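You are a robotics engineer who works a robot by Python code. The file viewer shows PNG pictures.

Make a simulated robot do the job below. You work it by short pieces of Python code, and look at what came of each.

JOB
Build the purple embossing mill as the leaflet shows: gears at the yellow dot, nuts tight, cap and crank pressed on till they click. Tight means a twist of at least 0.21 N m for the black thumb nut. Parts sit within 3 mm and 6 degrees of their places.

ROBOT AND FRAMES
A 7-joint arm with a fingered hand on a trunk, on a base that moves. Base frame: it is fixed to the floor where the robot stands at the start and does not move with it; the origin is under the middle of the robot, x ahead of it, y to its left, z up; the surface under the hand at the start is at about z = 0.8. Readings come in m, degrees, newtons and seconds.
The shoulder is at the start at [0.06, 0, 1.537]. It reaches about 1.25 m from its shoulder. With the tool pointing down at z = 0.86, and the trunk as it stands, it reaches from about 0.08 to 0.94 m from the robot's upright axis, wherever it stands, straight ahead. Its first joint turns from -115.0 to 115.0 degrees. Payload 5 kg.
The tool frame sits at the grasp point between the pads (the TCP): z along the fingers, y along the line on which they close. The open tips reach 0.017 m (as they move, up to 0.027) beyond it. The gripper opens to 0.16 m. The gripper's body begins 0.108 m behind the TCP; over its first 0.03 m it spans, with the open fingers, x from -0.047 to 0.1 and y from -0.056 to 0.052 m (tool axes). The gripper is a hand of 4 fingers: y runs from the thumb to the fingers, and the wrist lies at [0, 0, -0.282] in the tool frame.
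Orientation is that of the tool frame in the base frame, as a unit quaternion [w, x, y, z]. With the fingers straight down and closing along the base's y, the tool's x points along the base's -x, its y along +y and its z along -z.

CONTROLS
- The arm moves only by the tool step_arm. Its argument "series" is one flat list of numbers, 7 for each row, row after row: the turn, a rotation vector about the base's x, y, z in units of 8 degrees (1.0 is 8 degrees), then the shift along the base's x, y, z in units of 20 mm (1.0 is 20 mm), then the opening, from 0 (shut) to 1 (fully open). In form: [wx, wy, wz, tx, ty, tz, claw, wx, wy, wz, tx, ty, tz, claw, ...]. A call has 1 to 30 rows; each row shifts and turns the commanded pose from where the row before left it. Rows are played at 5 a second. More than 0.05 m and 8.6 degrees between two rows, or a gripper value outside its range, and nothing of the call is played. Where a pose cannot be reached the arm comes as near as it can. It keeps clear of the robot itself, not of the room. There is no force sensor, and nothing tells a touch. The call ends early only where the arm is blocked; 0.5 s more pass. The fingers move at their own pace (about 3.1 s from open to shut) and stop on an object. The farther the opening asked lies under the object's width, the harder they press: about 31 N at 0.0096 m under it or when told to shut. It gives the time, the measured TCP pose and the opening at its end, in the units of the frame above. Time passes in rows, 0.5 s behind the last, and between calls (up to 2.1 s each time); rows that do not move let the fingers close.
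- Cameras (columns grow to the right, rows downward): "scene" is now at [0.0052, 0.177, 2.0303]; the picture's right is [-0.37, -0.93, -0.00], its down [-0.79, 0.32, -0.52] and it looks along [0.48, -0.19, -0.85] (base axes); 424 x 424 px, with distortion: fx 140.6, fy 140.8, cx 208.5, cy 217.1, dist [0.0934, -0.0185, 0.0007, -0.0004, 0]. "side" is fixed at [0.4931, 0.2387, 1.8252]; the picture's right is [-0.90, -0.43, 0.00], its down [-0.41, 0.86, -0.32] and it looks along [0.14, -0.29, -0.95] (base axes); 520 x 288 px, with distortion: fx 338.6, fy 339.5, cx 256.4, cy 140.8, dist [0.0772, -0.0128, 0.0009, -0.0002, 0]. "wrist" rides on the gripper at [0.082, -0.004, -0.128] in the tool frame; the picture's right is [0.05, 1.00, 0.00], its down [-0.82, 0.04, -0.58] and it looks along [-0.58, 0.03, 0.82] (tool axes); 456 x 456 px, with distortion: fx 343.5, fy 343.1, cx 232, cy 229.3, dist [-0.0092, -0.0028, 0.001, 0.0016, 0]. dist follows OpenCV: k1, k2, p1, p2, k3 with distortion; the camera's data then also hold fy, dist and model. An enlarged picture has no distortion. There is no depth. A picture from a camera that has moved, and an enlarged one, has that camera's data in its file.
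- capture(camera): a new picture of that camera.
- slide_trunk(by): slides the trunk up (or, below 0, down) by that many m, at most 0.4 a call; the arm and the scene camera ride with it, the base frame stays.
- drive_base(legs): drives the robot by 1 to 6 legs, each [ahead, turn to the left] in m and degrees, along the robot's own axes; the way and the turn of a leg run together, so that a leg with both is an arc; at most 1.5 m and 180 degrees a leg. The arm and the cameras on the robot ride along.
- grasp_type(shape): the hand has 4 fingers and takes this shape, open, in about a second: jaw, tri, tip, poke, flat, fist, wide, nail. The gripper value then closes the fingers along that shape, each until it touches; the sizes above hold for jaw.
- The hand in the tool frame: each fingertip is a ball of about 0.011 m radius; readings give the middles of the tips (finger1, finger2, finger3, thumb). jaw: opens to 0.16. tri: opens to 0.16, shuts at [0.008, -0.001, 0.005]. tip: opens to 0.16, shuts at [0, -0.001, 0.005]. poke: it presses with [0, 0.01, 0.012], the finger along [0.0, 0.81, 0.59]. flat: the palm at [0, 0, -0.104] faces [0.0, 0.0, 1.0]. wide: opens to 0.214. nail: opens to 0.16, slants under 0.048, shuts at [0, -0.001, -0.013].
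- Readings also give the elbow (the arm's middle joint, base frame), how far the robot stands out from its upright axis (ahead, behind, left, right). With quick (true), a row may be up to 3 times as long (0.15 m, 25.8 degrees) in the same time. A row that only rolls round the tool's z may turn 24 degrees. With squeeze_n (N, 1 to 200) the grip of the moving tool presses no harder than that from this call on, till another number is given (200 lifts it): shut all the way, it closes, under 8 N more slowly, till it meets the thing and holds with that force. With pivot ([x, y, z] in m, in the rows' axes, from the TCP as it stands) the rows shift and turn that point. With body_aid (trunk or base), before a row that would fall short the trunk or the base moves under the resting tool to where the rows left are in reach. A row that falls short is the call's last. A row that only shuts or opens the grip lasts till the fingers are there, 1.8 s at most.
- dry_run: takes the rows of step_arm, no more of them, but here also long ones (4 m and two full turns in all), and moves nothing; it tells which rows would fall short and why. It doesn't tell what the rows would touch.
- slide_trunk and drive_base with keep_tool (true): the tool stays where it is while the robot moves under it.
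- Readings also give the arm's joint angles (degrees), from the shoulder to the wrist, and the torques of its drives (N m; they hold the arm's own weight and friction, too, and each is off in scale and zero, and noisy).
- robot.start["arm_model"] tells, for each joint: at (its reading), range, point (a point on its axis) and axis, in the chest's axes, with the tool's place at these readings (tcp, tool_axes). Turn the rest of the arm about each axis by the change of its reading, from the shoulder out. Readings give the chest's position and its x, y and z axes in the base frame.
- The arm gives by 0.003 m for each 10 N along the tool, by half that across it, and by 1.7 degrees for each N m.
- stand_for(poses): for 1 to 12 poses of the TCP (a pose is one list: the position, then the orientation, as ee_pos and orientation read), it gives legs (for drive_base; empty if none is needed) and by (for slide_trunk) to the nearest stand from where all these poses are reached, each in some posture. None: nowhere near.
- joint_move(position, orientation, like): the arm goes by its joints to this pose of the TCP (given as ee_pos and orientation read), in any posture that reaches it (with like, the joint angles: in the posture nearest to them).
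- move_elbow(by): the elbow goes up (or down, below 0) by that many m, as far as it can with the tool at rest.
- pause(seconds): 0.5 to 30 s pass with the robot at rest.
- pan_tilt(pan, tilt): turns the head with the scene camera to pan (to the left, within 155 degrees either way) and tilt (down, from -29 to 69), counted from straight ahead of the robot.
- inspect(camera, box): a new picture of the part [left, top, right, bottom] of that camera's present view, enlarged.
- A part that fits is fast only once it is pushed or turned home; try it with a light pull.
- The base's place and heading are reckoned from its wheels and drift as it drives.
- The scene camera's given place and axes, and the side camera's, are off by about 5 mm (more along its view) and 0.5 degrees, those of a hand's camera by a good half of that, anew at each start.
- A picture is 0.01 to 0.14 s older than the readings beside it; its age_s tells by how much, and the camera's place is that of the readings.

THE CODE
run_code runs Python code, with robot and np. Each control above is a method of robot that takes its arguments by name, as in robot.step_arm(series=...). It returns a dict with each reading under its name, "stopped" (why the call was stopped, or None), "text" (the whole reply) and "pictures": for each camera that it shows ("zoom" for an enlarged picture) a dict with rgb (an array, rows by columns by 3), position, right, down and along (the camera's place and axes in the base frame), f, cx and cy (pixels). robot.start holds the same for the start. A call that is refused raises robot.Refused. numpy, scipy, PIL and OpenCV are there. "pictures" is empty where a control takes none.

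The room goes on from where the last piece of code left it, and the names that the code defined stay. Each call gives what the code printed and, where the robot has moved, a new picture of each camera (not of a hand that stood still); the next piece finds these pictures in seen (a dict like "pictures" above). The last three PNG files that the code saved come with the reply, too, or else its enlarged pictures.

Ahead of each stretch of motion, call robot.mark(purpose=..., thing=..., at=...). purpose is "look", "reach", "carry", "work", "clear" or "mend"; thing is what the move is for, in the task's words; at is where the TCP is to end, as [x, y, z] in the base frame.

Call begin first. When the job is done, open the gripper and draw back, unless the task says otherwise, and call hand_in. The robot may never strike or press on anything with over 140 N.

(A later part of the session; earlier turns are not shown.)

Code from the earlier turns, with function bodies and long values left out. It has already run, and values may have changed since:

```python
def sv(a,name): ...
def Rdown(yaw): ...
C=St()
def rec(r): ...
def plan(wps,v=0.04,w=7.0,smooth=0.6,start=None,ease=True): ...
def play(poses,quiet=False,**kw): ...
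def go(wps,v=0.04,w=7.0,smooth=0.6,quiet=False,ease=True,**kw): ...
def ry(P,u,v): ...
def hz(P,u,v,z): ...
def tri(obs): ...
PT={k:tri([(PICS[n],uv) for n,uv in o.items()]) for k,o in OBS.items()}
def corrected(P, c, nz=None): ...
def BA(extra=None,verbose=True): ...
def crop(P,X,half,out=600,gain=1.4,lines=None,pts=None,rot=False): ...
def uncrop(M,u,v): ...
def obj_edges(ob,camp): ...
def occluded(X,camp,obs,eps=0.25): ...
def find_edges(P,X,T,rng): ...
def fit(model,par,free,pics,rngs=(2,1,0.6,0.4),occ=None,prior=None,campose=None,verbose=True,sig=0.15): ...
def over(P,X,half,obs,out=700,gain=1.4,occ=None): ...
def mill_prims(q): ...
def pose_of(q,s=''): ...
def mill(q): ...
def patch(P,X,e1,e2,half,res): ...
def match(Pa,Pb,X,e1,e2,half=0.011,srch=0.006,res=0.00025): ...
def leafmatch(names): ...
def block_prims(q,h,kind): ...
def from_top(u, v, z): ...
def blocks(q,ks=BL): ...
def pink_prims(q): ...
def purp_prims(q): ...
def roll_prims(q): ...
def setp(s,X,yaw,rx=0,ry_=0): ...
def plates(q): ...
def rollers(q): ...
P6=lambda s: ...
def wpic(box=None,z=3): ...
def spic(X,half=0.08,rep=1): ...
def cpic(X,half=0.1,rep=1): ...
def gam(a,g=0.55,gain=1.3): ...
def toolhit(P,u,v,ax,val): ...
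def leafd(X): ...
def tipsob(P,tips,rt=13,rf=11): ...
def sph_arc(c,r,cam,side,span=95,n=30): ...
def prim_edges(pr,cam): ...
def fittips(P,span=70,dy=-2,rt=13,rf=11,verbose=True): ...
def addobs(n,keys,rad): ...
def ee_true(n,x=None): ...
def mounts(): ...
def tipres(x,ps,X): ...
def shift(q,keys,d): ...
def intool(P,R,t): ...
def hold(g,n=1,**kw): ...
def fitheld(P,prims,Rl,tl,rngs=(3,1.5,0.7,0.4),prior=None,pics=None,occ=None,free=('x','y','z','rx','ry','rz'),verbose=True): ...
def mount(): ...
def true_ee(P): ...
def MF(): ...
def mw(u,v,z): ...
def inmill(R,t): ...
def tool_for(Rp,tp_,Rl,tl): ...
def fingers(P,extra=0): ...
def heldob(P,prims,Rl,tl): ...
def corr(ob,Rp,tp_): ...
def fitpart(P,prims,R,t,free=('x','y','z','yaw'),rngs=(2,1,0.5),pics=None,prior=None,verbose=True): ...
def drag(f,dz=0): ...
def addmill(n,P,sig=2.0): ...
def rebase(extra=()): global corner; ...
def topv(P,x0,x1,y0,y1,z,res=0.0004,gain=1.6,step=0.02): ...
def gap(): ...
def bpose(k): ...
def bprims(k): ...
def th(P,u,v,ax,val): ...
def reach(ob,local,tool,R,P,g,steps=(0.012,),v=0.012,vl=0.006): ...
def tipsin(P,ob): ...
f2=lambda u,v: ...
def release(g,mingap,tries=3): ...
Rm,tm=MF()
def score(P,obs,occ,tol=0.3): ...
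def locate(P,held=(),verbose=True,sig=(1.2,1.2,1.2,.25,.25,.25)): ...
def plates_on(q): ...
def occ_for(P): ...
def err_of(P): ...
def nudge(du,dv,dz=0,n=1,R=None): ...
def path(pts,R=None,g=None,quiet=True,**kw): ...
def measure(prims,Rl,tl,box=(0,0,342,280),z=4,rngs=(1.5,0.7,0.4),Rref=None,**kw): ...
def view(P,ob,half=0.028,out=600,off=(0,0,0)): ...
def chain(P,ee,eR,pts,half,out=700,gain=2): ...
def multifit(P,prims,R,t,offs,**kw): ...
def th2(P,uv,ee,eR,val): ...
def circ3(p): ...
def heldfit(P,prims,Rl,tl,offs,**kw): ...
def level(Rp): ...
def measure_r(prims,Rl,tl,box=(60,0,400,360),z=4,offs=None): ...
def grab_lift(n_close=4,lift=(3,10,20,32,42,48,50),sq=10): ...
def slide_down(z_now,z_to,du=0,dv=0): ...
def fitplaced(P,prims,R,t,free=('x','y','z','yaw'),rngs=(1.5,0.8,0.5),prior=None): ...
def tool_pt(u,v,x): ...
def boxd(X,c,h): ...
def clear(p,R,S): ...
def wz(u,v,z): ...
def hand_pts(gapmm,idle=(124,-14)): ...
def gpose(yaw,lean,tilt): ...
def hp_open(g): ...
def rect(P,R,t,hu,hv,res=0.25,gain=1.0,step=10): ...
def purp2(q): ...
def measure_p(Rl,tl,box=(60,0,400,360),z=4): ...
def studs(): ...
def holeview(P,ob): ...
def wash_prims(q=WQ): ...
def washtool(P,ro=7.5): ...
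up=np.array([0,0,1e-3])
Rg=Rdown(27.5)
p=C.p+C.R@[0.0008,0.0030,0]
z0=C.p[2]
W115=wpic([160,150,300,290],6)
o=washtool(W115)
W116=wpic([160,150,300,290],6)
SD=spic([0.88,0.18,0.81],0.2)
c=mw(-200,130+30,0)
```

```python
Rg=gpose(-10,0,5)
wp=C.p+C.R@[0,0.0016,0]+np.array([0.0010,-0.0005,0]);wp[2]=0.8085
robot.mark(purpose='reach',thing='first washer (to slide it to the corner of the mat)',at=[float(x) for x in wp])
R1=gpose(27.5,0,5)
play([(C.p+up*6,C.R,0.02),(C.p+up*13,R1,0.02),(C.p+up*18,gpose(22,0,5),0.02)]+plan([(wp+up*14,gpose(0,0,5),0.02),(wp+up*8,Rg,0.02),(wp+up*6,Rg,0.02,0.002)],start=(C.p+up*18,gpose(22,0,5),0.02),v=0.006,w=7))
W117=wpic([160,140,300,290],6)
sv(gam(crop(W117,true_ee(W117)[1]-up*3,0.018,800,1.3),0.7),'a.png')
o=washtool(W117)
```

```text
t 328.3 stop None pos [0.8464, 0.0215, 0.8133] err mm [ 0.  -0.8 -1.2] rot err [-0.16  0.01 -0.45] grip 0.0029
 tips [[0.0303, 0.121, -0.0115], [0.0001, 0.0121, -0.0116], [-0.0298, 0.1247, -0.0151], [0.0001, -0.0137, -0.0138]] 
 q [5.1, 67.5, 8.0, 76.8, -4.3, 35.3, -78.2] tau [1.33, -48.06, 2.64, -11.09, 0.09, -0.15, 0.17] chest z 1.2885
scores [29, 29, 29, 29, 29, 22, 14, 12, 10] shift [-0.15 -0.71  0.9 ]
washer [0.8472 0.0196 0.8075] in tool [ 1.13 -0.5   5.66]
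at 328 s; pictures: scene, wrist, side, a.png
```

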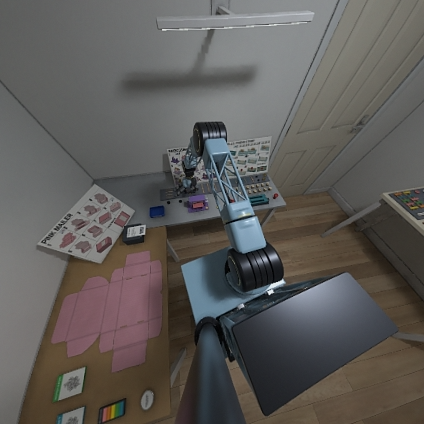

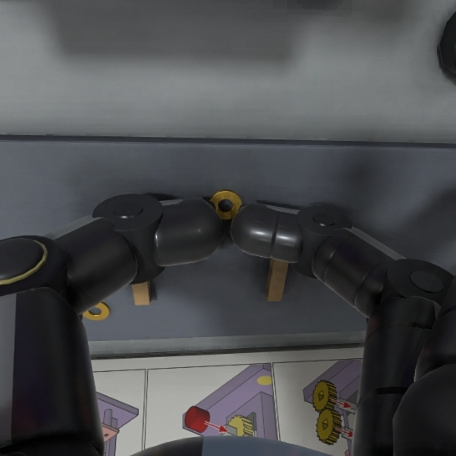

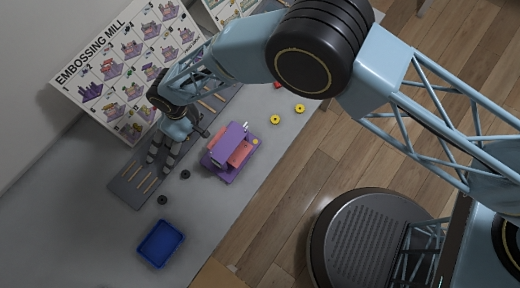

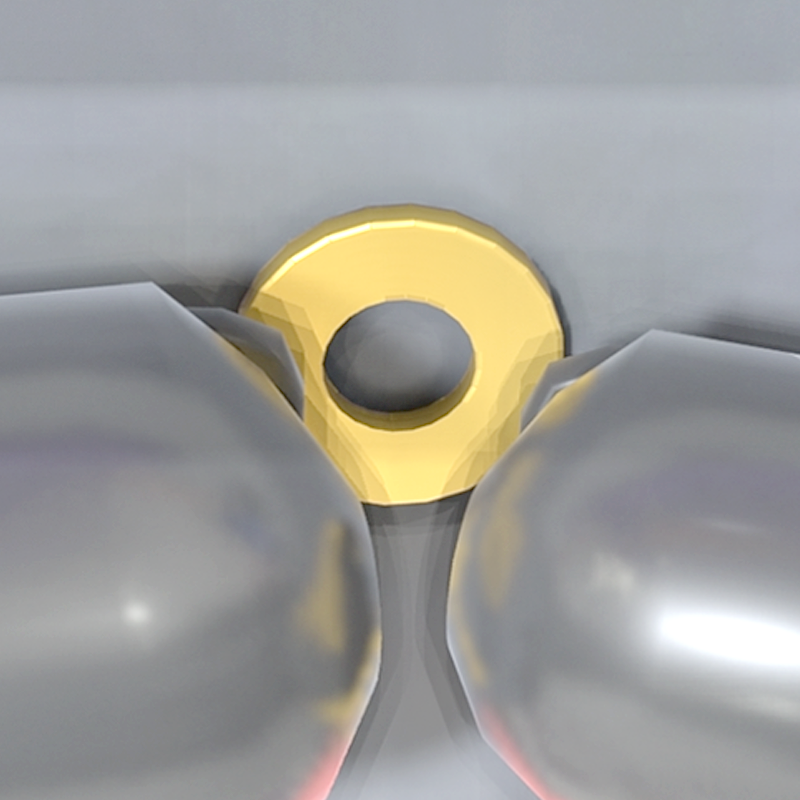

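```python
robot.mark(purpose='work',thing='first washer (slide it to the corner of the mat)',at=[float(x) for x in mw(-298,120,-3)])
p=C.p+C.R@[0.001,0,0]-up*7.3
mv=lambda du,dv,dz=0:Rm@np.array([du,dv,dz])/1000
play([(p+up*4,Rg,0.02),(p+up*1,Rg,0.02),(p,Rg,0.02),(p+mv(-2,-0.5),Rg,0.02),(p+mv(-7,-2),Rg,0.02),(p+mv(-14,-3.5),Rg,0.02),(p+mv(-22,-4),Rg,0.02),(p+mv(-28,-4),Rg,0.02),(p+mv(-30,-4),Rg,0.02)])
W118=wpic([130,130,330,290],5)
sv(gam(crop(W118,true_ee(W118)[1],0.028,800,1.3),0.7),'a.png')
```

```text
t 330.6 stop None pos [0.8471, 0.0522, 0.8079] err mm [ 0.6 -0.5  0.7] rot err [-0.15  0.13 -0.45] grip 0.0032
 tips [[0.0309, 0.1211, -0.011], [0.0001, 0.0121, -0.0116], [-0.0298, 0.1247, -0.0151], [0.0001, -0.0137, -0.0138]] 
 q [2.7, 68.1, 7.8, 76.4, -4.3, 34.9, -76.0] tau [0.32, -45.58, 3.3, -10.14, 0.29, -0.09, 0.18] chest z 1.2885
at 331 s; pictures: scene, wrist, side, a.png
```

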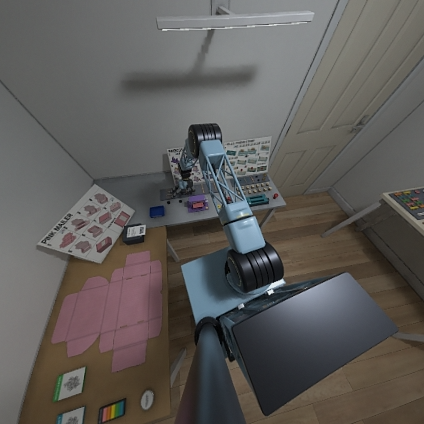

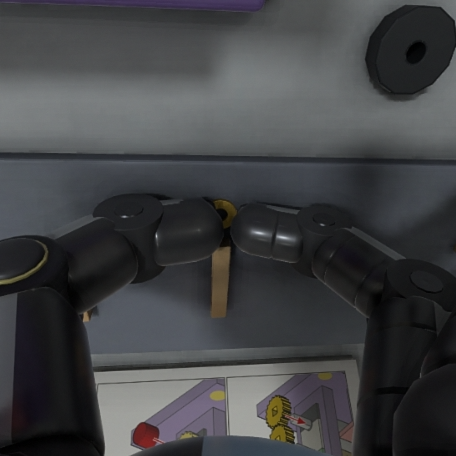

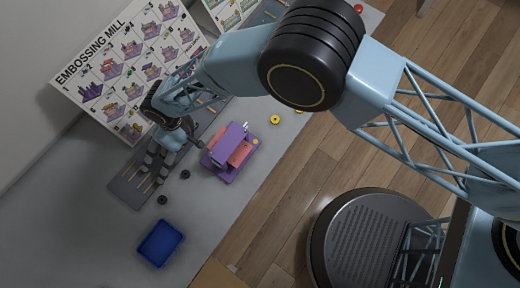

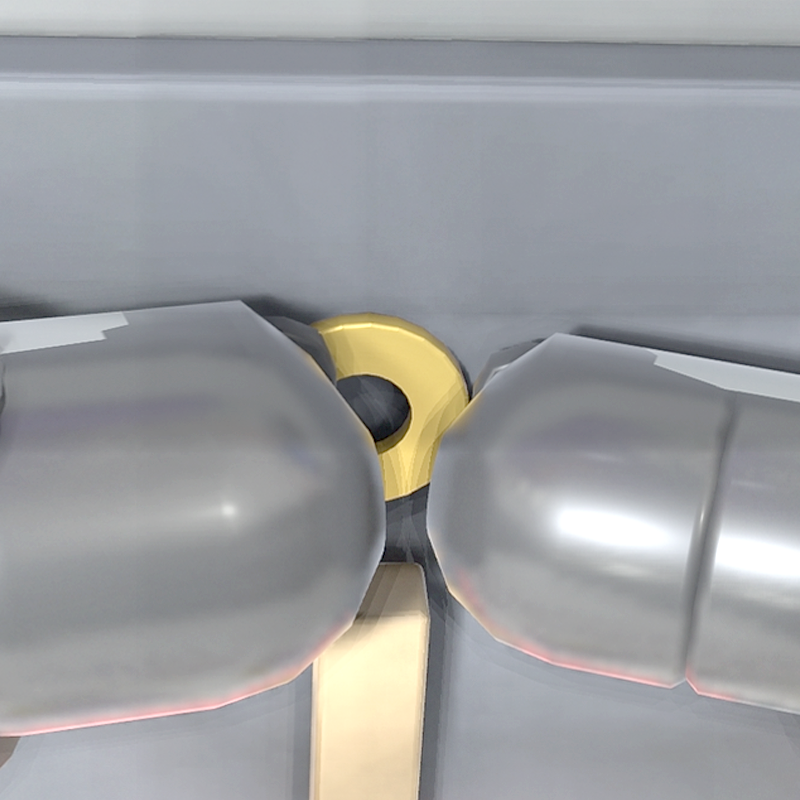

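```python
p=C.p-up*1.5
go([(p+mv(-20,0),Rg,0.02),(p+mv(-70,5),Rg,0.02)],v=0.01)
W119=wpic([130,130,330,290],5)
sv(gam(crop(W119,true_ee(W119)[1],0.028,800,1.3),0.7),'a.png');print(Rm.T@(true_ee(W119)[1]-tm)*1000-[0,130,0])
```

```text
t 333.2 stop None pos [0.8644, 0.1203, 0.8081] err mm [ 1.1 -0.5  2.4] rot err [-0.16  0.01 -0.45] grip 0.0035
 tips [[0.0298, 0.1254, -0.0153], [0.0001, 0.0121, -0.0116], [-0.0298, 0.1247, -0.0151], [0.0001, -0.0137, -0.0138]] 
 q [-3.1, 69.9, 6.7, 71.5, -2.7, 37.4, -72.2] tau [0.81, -43.54, 2.79, -10.32, 0.37, -0.16, 0.34] chest z 1.2884
[-145.39166291   11.39302783   -5.61345774]
at 334 s; pictures: scene, wrist, side, a.png
```

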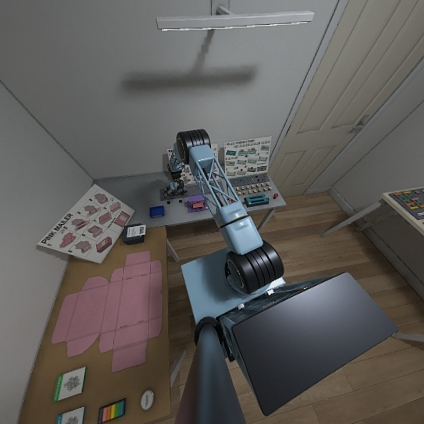

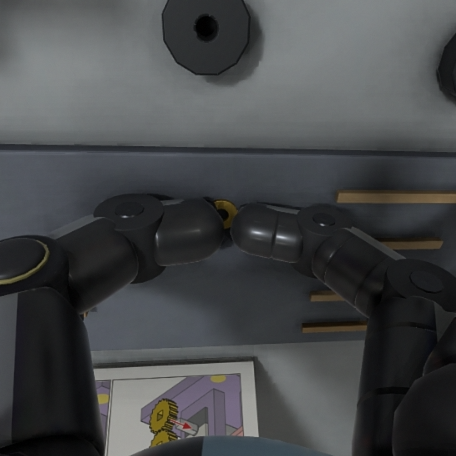

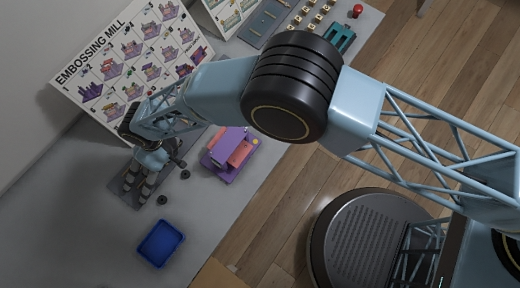

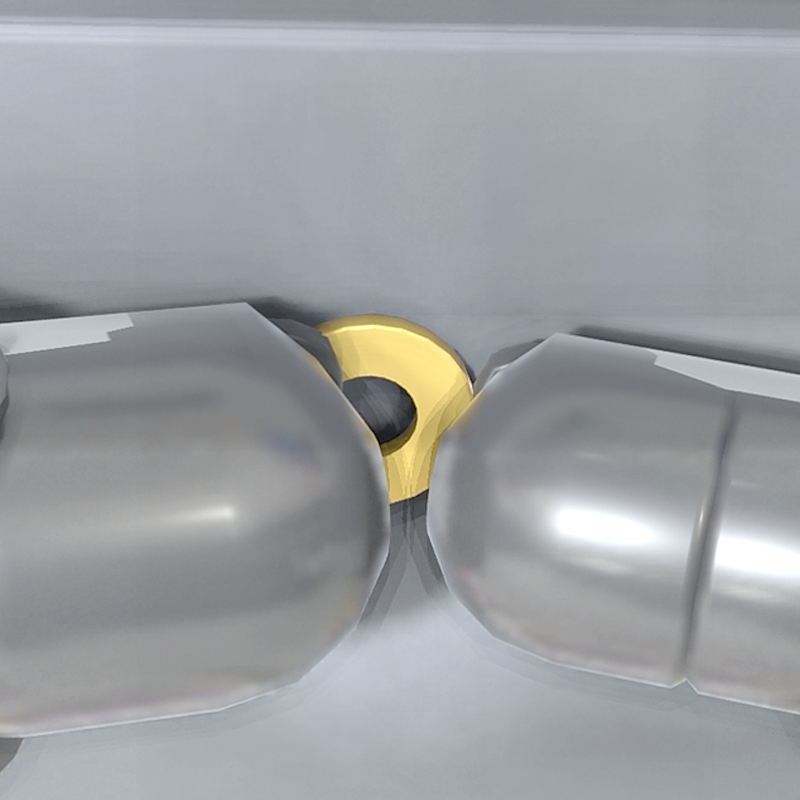

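```python
P=wpic([200,120,456,340],3);eR,ee=true_ee(P)
c=ee+mv(-50,0);c[2]=ee[2]+0.0015
sv(rect(P,Rm,c,70,40,0.15,2.0,5),'a.png')
```

```text
at 334 s; pictures: a.png
```

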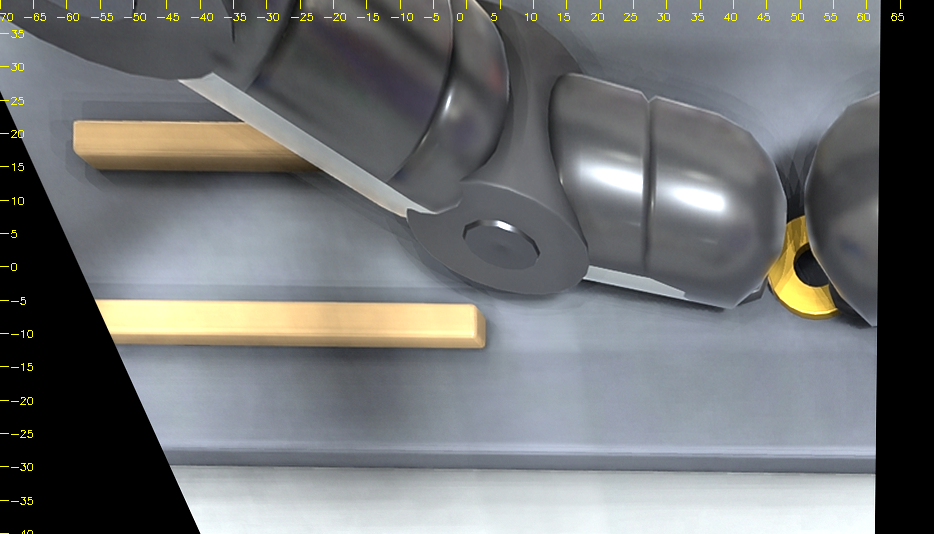

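```python
p=C.p.copy()
Rf=gpose(-55,0,5)
go([(p+mv(-32,5.8),Rg,0.02),(p+mv(-126,7.2),Rg,0.02),(p+mv(-137,1),gpose(-28,0,5),0.02,0.006),(p+mv(-143,-11),Rf,0.02,0.005)],v=0.012,w=7)
W120=wpic([130,90,330,290],5)
eR,ee=true_ee(W120);print(Rm.T@(ee-tm)*1000-[0,130,0])
sv(gam(crop(W120,ee,0.035,800,1.3),0.7),'a.png')
```

```text
t 338.0 stop None pos [0.879, 0.263, 0.8083] err mm [ 2.3 -0.6  2.5] rot err [ 0.05 -0.25 -0.34] grip 0.003
 tips [[0.0298, 0.1254, -0.0153], [0.0001, 0.0121, -0.0116], [-0.0298, 0.1247, -0.0151], [0.0001, -0.0137, -0.0138]] 
 q [-19.7, 72.7, -4.4, 64.4, 9.0, 38.2, -23.0] tau [-0.24, -46.02, -1.1, -10.8, 0.19, 0.3, 0.19] chest z 1.2884
[-287.58310227    1.99328326   -4.57648967]
at 338 s; pictures: scene, wrist, side, a.png
```

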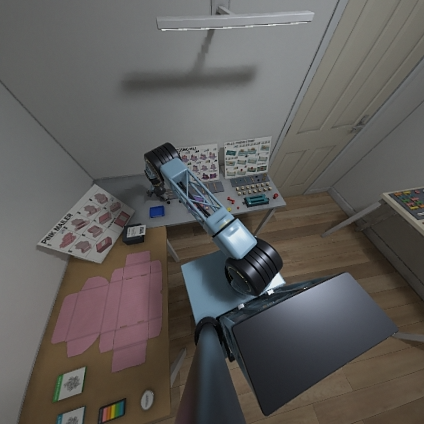

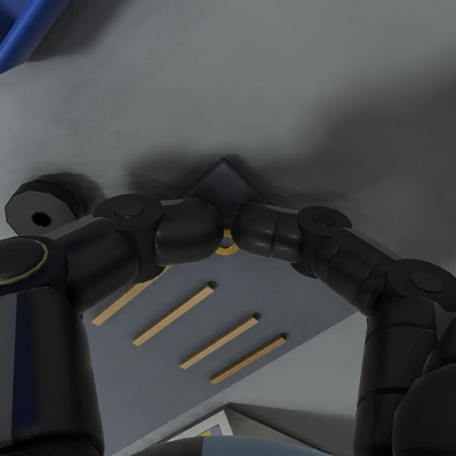

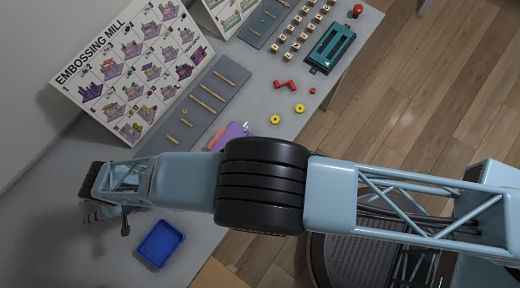

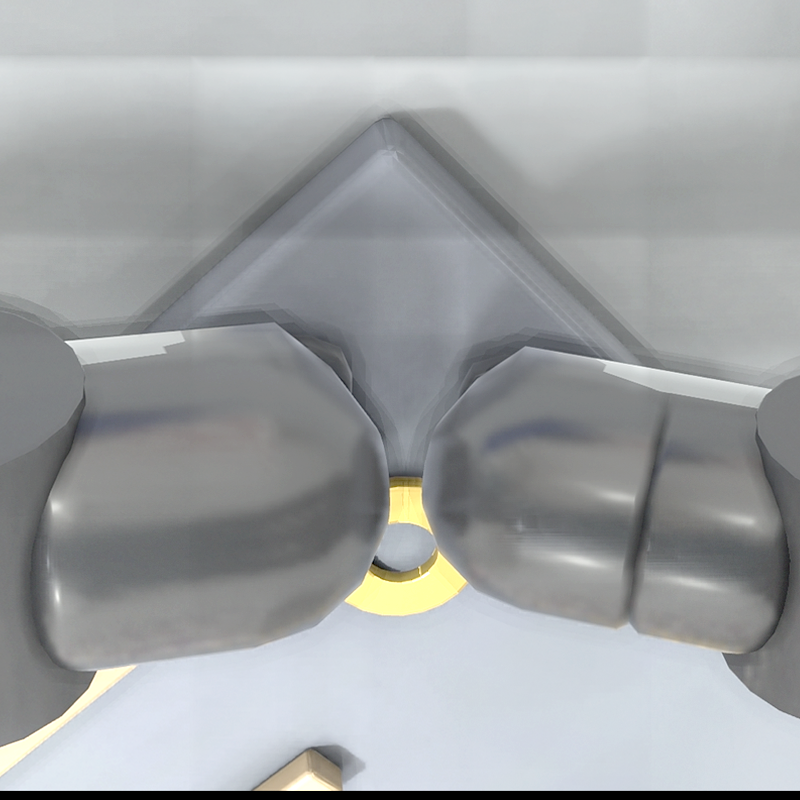

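```python
def onmat(P,u,v,dz=0.0):
    eR,ee=true_ee(P);return hz(P,u,v,ee[2]+dz)
crop(W120,ee,0.035,800);M=crop.M
wq=hz(W120,*uncrop(M,403,551),ee[2]+0.0006);cq=hz(W120,*uncrop(M,391,147),ee[2]-0.001)
Rh=Rdown(-55)
print(Rh.T@(wq-ee)*1000,Rh.T@(cq-ee)*1000)
dvec=(cq-wq);dvec[2]=0;L=np.linalg.norm(dvec);dvec/=L;print(L,Rh.T@dvec)
Rv_=gpose(-55,0,2.5)
p=C.p+np.r_[(wq-ee)[:2],0]-dvec*0.015+Rh@[0,0.0012,0]-up*0.0;z0=C.p[2]
robot.mark(purpose='work',thing='first washer (slide it to the corner of the mat)',at=[float(x) for x in cq])
play([(C.p+up*5,C.R,0.02),((C.p*2+p)/3+up*8,Rv_,0.0),((C.p+2*p)/3+up*9,Rv_,0.0),(p+up*8,Rv_,0.0),(p+up*4,Rv_,0.0),(p-up*0.5,Rv_,0.0),(p-up*1.5+dvec*0.002,Rv_,0.0),(p-up*1.5+dvec*0.007,Rv_,0.0),(p-up*1.5+dvec*0.013,Rv_,0.0),(p-up*1.5+dvec*0.019,Rv_,0.0),(p-up*1.5+dvec*0.022,Rv_,0.0)],squeeze_n=2)
W121=wpic([130,90,330,290],5)
eR,ee=true_ee(W121)
sv(gam(crop(W121,ee+Rh@[0.01,0,0],0.03,800,1.3),0.7),'a.png')
```

```text
[-16.23596831   0.82910168  -0.6       ] [23.41796318 -1.50568076  1.        ]
0.039722606813553024 [ 0.99827113 -0.05877717  0.        ]
t 340.7 stop None pos [0.8845, 0.257, 0.8066] err mm [1.2 0.  2.3] rot err [ 0.02 -0.38 -0.29] grip 0.0
 tips [[0.0298, 0.1151, -0.0058], [-0.0002, 0.0085, -0.0112], [-0.03, 0.1163, -0.0063], [0.0002, -0.0109, -0.0153]] 
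 q [-20.2, 74.3, -6.3, 60.4, 9.8, 43.1, -23.2] tau [-0.01, -44.71, -0.17, -11.24, 0.24, -0.04, 0.32] chest z 1.284
at 341 s; pictures: scene, wrist, side, a.png
```

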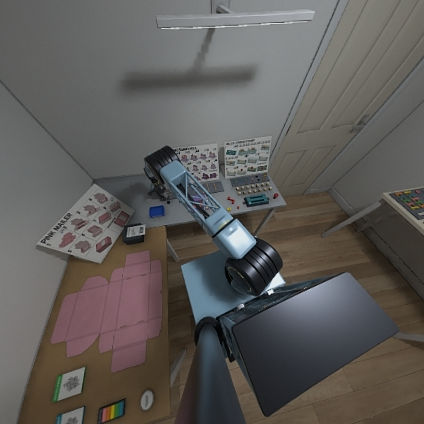

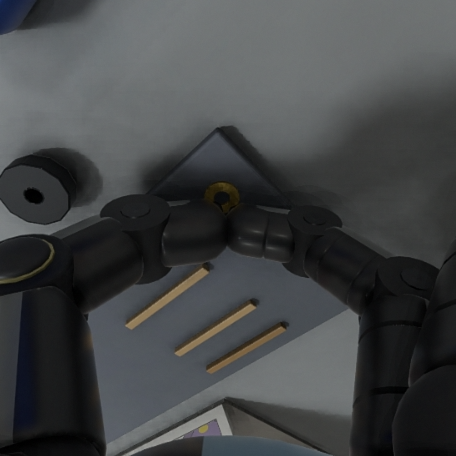

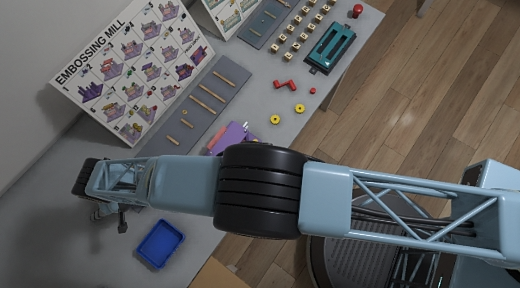

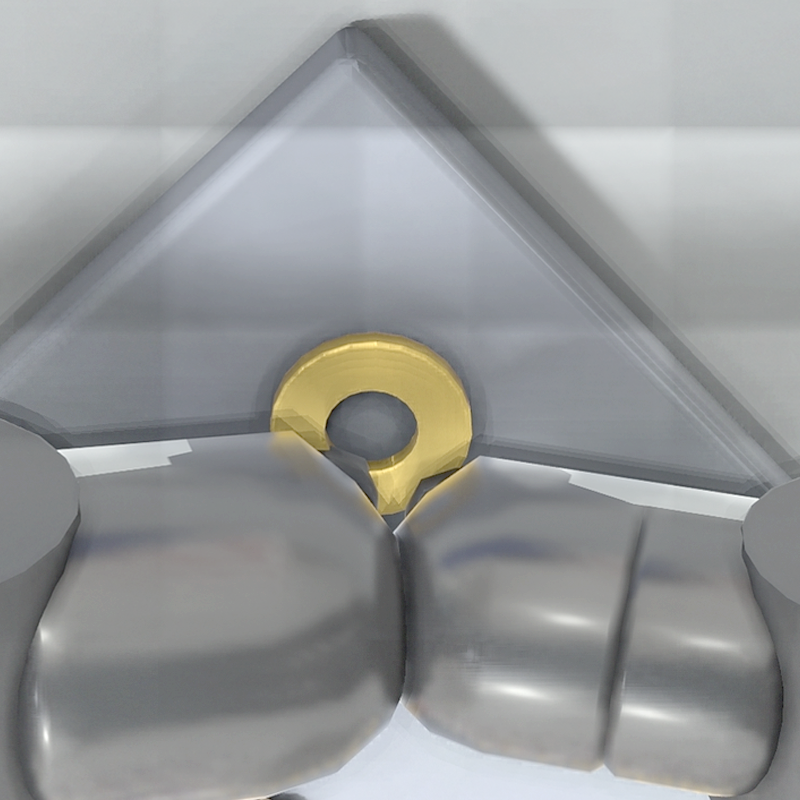

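```python
def cornerview(P,half=22,cx=10):
    eR,ee=true_ee(P);c=ee+Rh@[cx/1000,0,0];c[2]=ee[2]-0.0003
    Rq=np.stack([Rh[:,1],Rh[:,0],[0,0,1]],1)
    im=rect(P,Rq,c,half,half,0.05,2.2,2);return gam(im,0.8)
p=C.p.copy();dvec=Rh@[0.998,-0.06,0]
play([(p+dvec*d/1000,Rv_,0.0) for d in(2,6,11,15,17)])
W122=wpic([160,120,300,260],6)
sv(cornerview(W122),'a.png')
```

```text
t 341.9 stop None pos [0.8744, 0.2691, 0.8071] err mm [ 1.7 -1.2  2.8] rot err [-0.08 -0.33 -0.29] grip 0.0
 tips [[0.0298, 0.1151, -0.0058], [-0.0002, 0.0085, -0.0112], [-0.03, 0.1163, -0.0063], [0.0002, -0.0109, -0.0153]] 
 q [-21.3, 73.6, -6.3, 62.0, 9.8, 42.2, -22.3] tau [0.7, -44.23, -0.99, -10.36, 0.25, 0.07, 0.09] chest z 1.2839
at 342 s; pictures: scene, wrist, side, a.png
```

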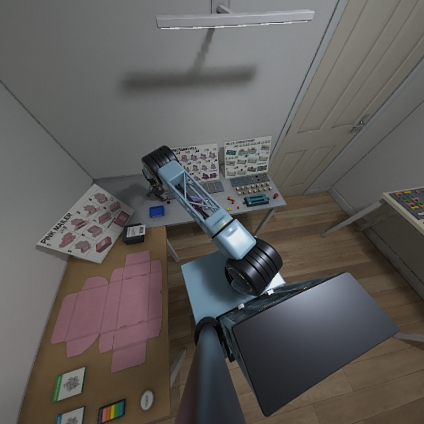

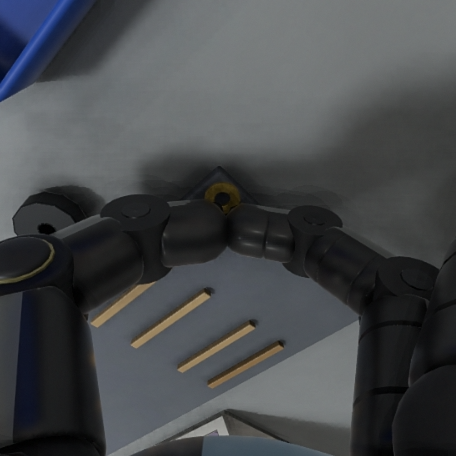

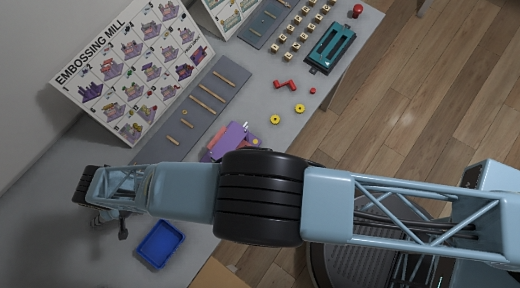

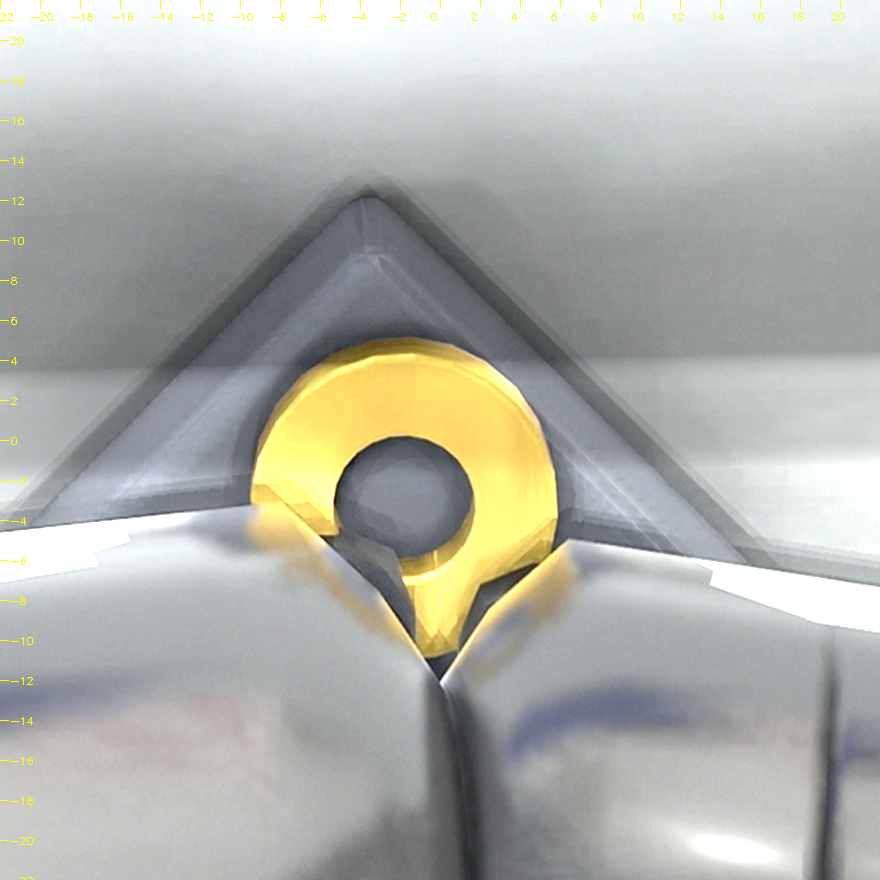

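```python
p=C.p.copy();dvec=Rh@[1,-0.24,0]
play([(p+dvec*d/1000+up*0.15*d,Rv_,0.0) for d in(1.5,3.5,5.3,6.5)])
W123=wpic([160,120,300,260],6)
sv(cornerview(W123),'a.png')
```

```text
t 342.9 stop None pos [0.8685, 0.273, 0.8073] err mm [ 0.8 -1.7  2.1] rot err [ 0.02 -0.38 -0.29] grip 0.0
 tips [[0.0298, 0.1151, -0.0058], [-0.0002, 0.0085, -0.0112], [-0.03, 0.1163, -0.0063], [0.0002, -0.0109, -0.0153]] 
 q [-21.7, 73.2, -6.2, 63.0, 9.8, 41.6, -22.1] tau [-0.21, -47.61, -1.21, -10.53, 0.15, -0.12, 0.32] chest z 1.2839
at 343 s; pictures: scene, wrist, side, a.png
```

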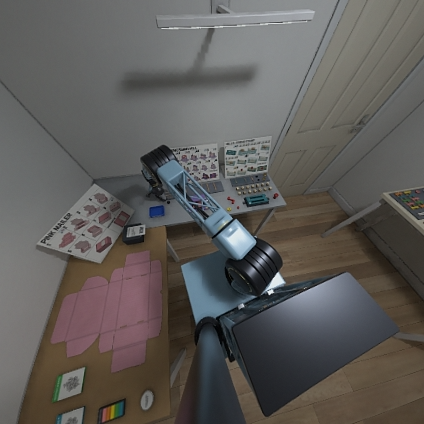

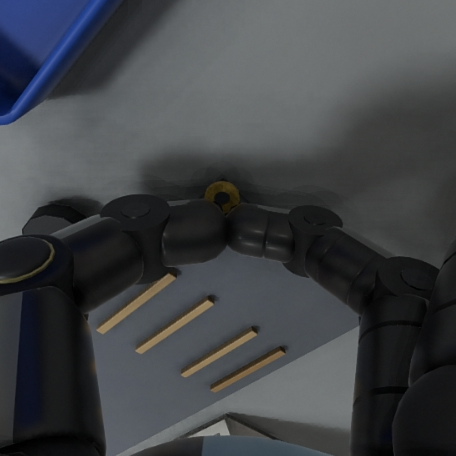

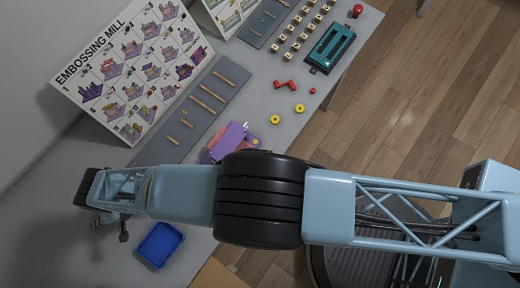

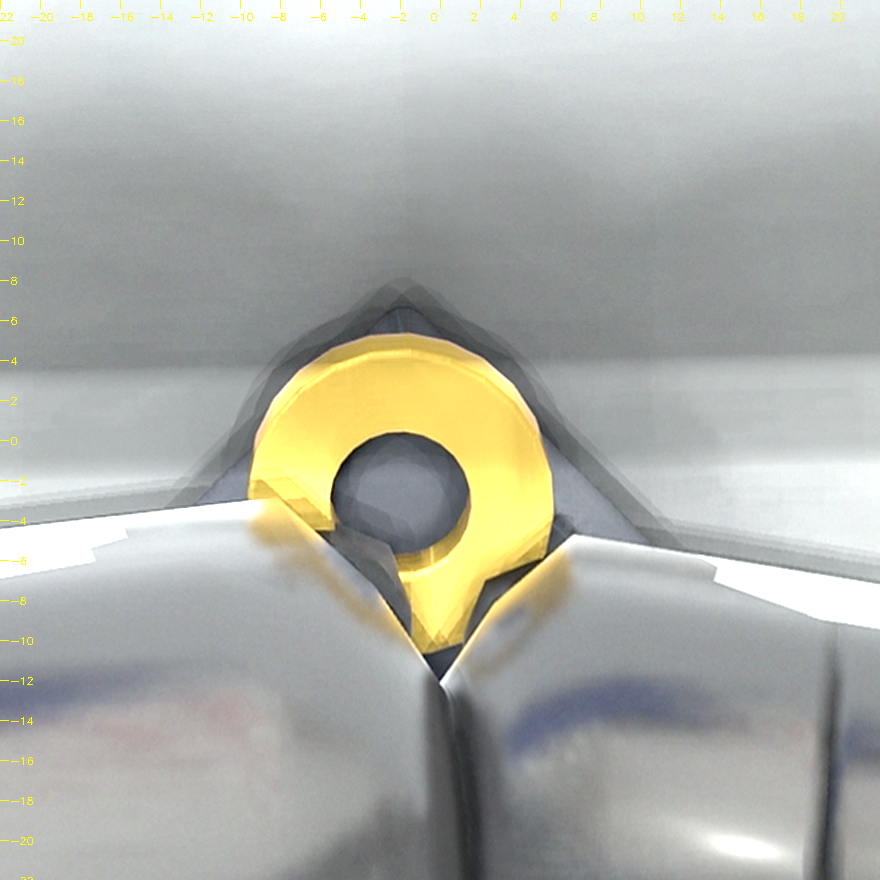

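```python
p=C.p.copy()
play([(p+Rh@[0.0012,0,0],Rv_,0.0)],quiet=True)
W124=wpic([160,120,300,260],6);im1=cornerview(W124,14)
p=C.p.copy();Rg=gpose(-55,0,2.5)
pw=p+Rh@[0.0078+0.0022,-0.0020,0]
robot.mark(purpose='reach',thing='first washer',at=[float(x) for x in pw])
play([(p+up*4-Rh@[0.0008,0,0],Rv_,0.0),(p+up*10,Rg,0.0),(p+up*11+Rh@[0.003,0,0],Rg,0.125),(pw+up*11,Rg,0.125),(pw+up*10,Rg,0.125),(pw+up*8.5,Rg,0.125),(pw+up*7.5,Rg,0.125)],squeeze_n=5);print(gap())
W125=wpic([160,130,300,270],6)
wpos=true_ee(W125)[1]-up*5.5-Rh@[0.002,0,0];o=washtool(W125)
sv(im1,'b.png');sv(gam(crop(W125,true_ee(W125)[1]-up*3,0.022,800,2),0.7),'a.png')
```

```text
t 345.1 stop None pos [0.8604, 0.2824, 0.8133] err mm [ 0.7 -0.4  0.6] rot err [-0.08 -0.33 -0.29] grip 0.0184
 tips [[0.0302, 0.1247, -0.0154], [-0.0001, 0.0204, -0.0127], [-0.0303, 0.1249, -0.0158], [0.0001, -0.0215, -0.0141]] 
 q [-22.5, 72.1, -6.2, 64.7, 9.7, 41.1, -21.3] tau [0.67, -51.11, -1.02, -13.32, 0.06, -0.2, 0.11] chest z 1.2839
17.9
scores [44, 44, 44, 44, 17, 15, 13, 13, 11] shift [ 0.72 -0.36  1.05]
washer [0.8625 0.2793 0.8078] in tool [-2.69  0.18  4.47]
at 345 s; pictures: scene, wrist, side, b.png, a.png
```

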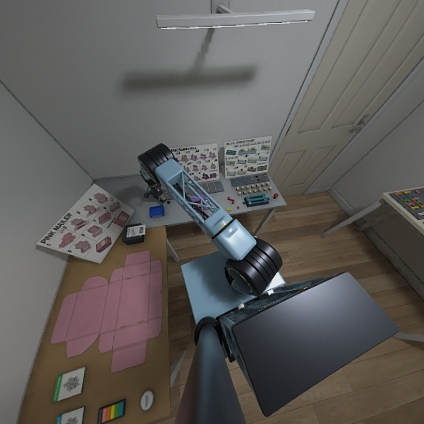

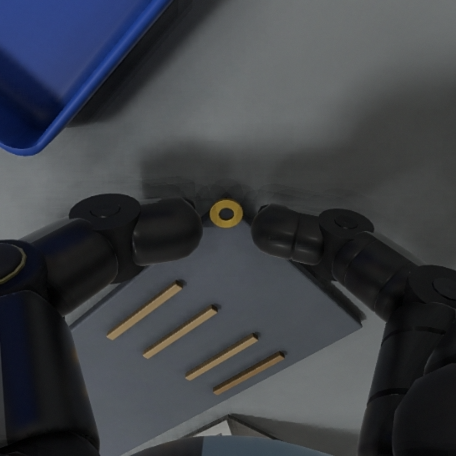

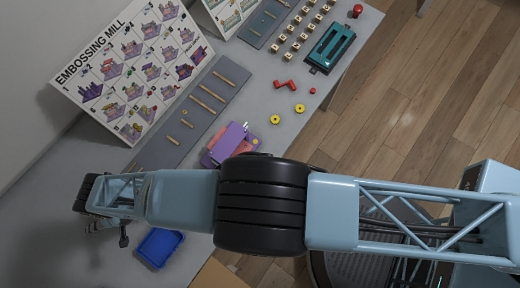

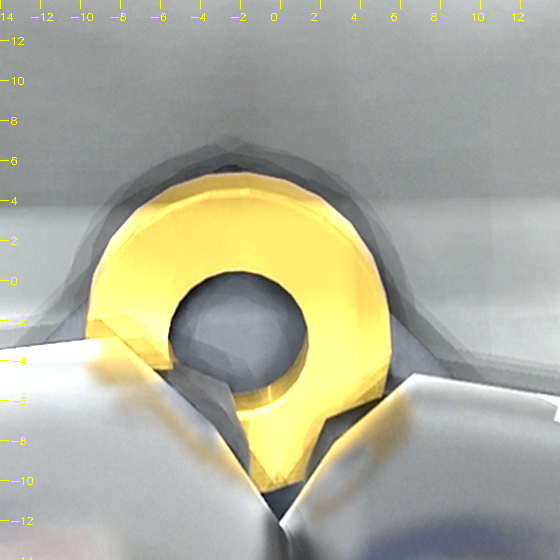

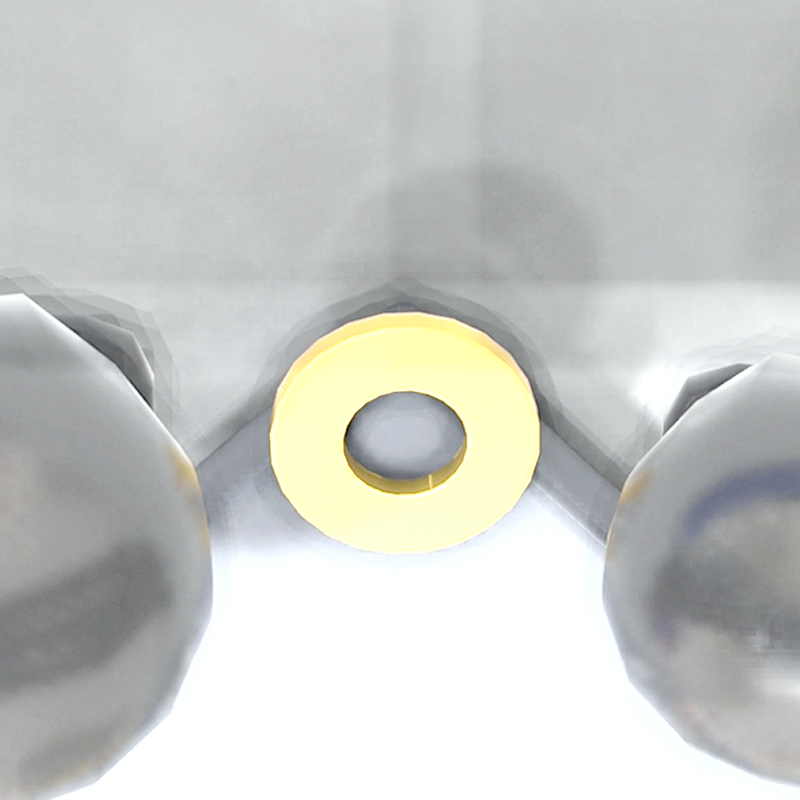

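```python
p=C.p+Rh@[-0.0006,0.0002,0]-up*6.4
play([(p+up*3.5,Rg,0.11),(p+up*1,Rg,0.11),(p,Rg,0.09),(p+up*0.05,Rg,0.07)]);print(gap())
W126=wpic([160,140,300,280],6);wpos=o[0][1];o=washtool(W126)
sv(gam(crop(W126,true_ee(W126)[1],0.018,800,1.6),0.7),'a.png')
```

```text
t 346.6 stop None pos [0.8602, 0.2813, 0.8065] err mm [ 0.  -1.1  0.1] rot err [-0.08 -0.33 -0.29] grip 0.0115
 tips [[0.0301, 0.1137, -0.0061], [-0.0007, 0.0133, -0.013], [-0.0306, 0.1142, -0.0065], [0.0004, -0.0184, -0.0159]] 
 q [-22.4, 72.7, -6.1, 64.4, 9.7, 40.8, -21.3] tau [0.75, -50.94, -1.6, -13.33, 0.14, -0.42, 0.3] chest z 1.2839
7.699999999999999
scores [25, 24, 24, 23, 23, 22, 10, 10, 10] shift [-0.18 -1.62 -1.58]
washer [0.8623 0.2777 0.8063] in tool [-2.75 -0.61 -0.72]
at 347 s; pictures: scene, wrist, side, a.png
```

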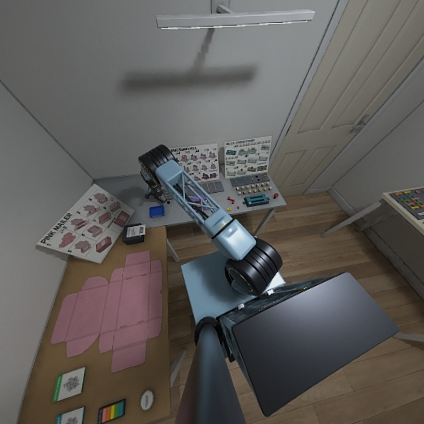

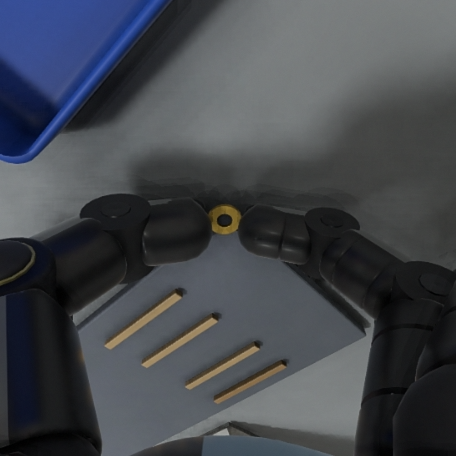

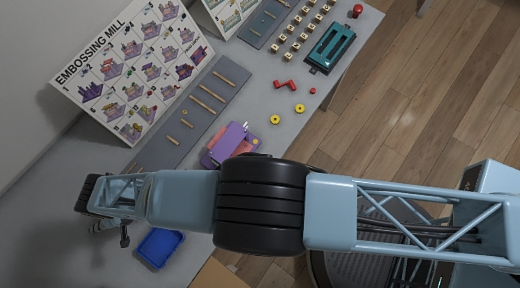

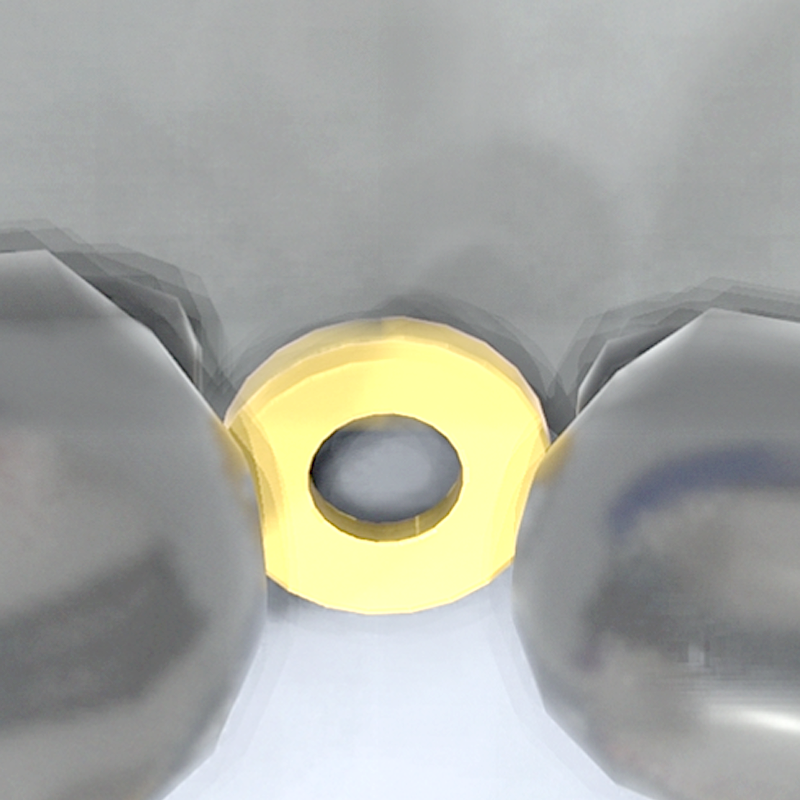

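```python
p=C.p+Rh@[-0.0008,-0.0002,0]-up*0.8
play([(p,Rg,0.07),(p+up*0.05,Rg,0.045),(p,Rg,0.025)],squeeze_n=4);print(gap())
W127=wpic([160,140,300,280],6);o=washtool(W127)
sv(gam(crop(W127,true_ee(W127)[1],0.018,800,1.6),0.7),'a.png')
```

```text
t 348.1 stop None pos [0.8609, 0.2813, 0.8055] err mm [ 0.4 -0.3 -0.1] rot err [-0.08 -0.33 -0.29] grip 0.0074
 tips [[0.0305, 0.1118, -0.0039], [-0.0007, 0.0133, -0.013], [-0.0299, 0.1111, -0.004], [-0.0003, -0.0181, -0.0141]] 
 q [-22.4, 72.7, -6.1, 64.3, 9.7, 40.8, -21.3] tau [0.76, -50.38, -2.0, -13.15, 0.25, -0.41, 0.15] chest z 1.2839
7.399999999999999
scores [27, 24, 22, 22, 19, 12, 9, 9, 7] shift [-2.59 -0.36  2.12]
washer [0.8599 0.279  0.81  ] in tool [ 0.35 -1.79 -5.48]
at 348 s; pictures: scene, wrist, side, a.png
```

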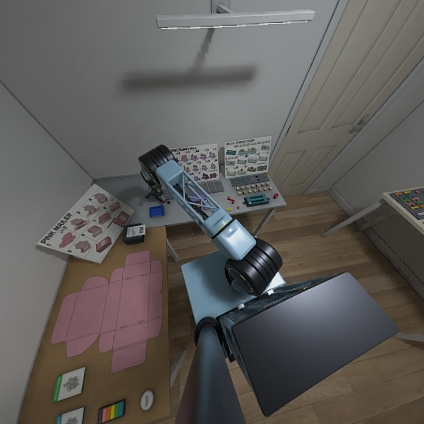

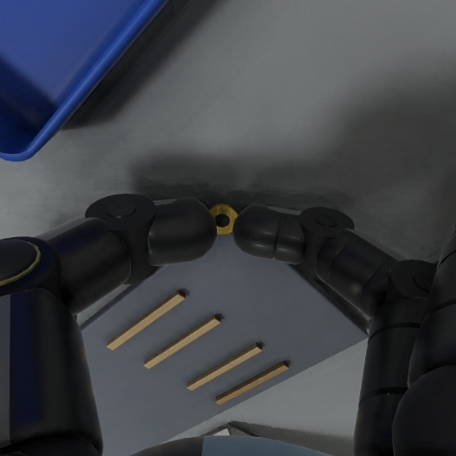

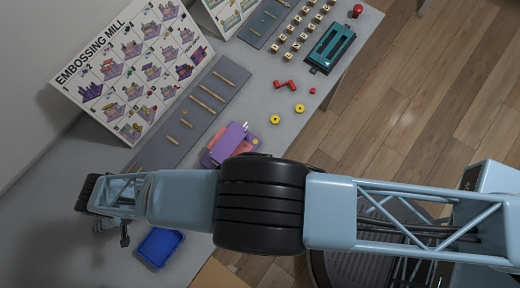

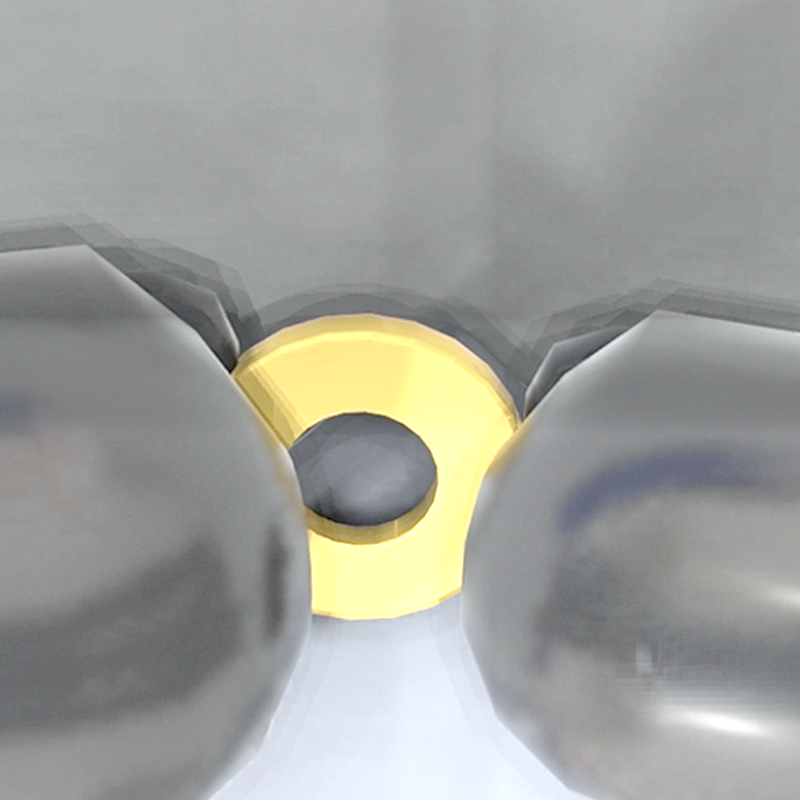

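```python
robot.mark(purpose='carry',thing='first washer',at=[float(x) for x in mw(-55,19,95)])
p=C.p.copy()
play([(p+up*h,Rg,0.025) for h in(2,5,10,15,18)]);print(gap())
W128=wpic([160,140,300,280],6)
sv(gam(crop(W128,true_ee(W128)[1],0.018,800,1.6),0.7),'a.png')
```

```text
t 349.5 stop None pos [0.8617, 0.2804, 0.8234] err mm [ 1.2 -1.2 -0.2] rot err [-0.08 -0.33 -0.29] grip 0.0074
 tips [[0.0305, 0.1118, -0.0039], [-0.0007, 0.0133, -0.013], [-0.0301, 0.1095, -0.004], [-0.0003, -0.0159, -0.0141]] 
 q [-22.4, 71.1, -6.1, 65.3, 9.5, 41.4, -21.3] tau [1.68, -49.35, -1.82, -13.38, 0.11, -0.11, 0.23] chest z 1.2839
5.199999999999999
at 350 s; pictures: scene, wrist, side, a.png
```

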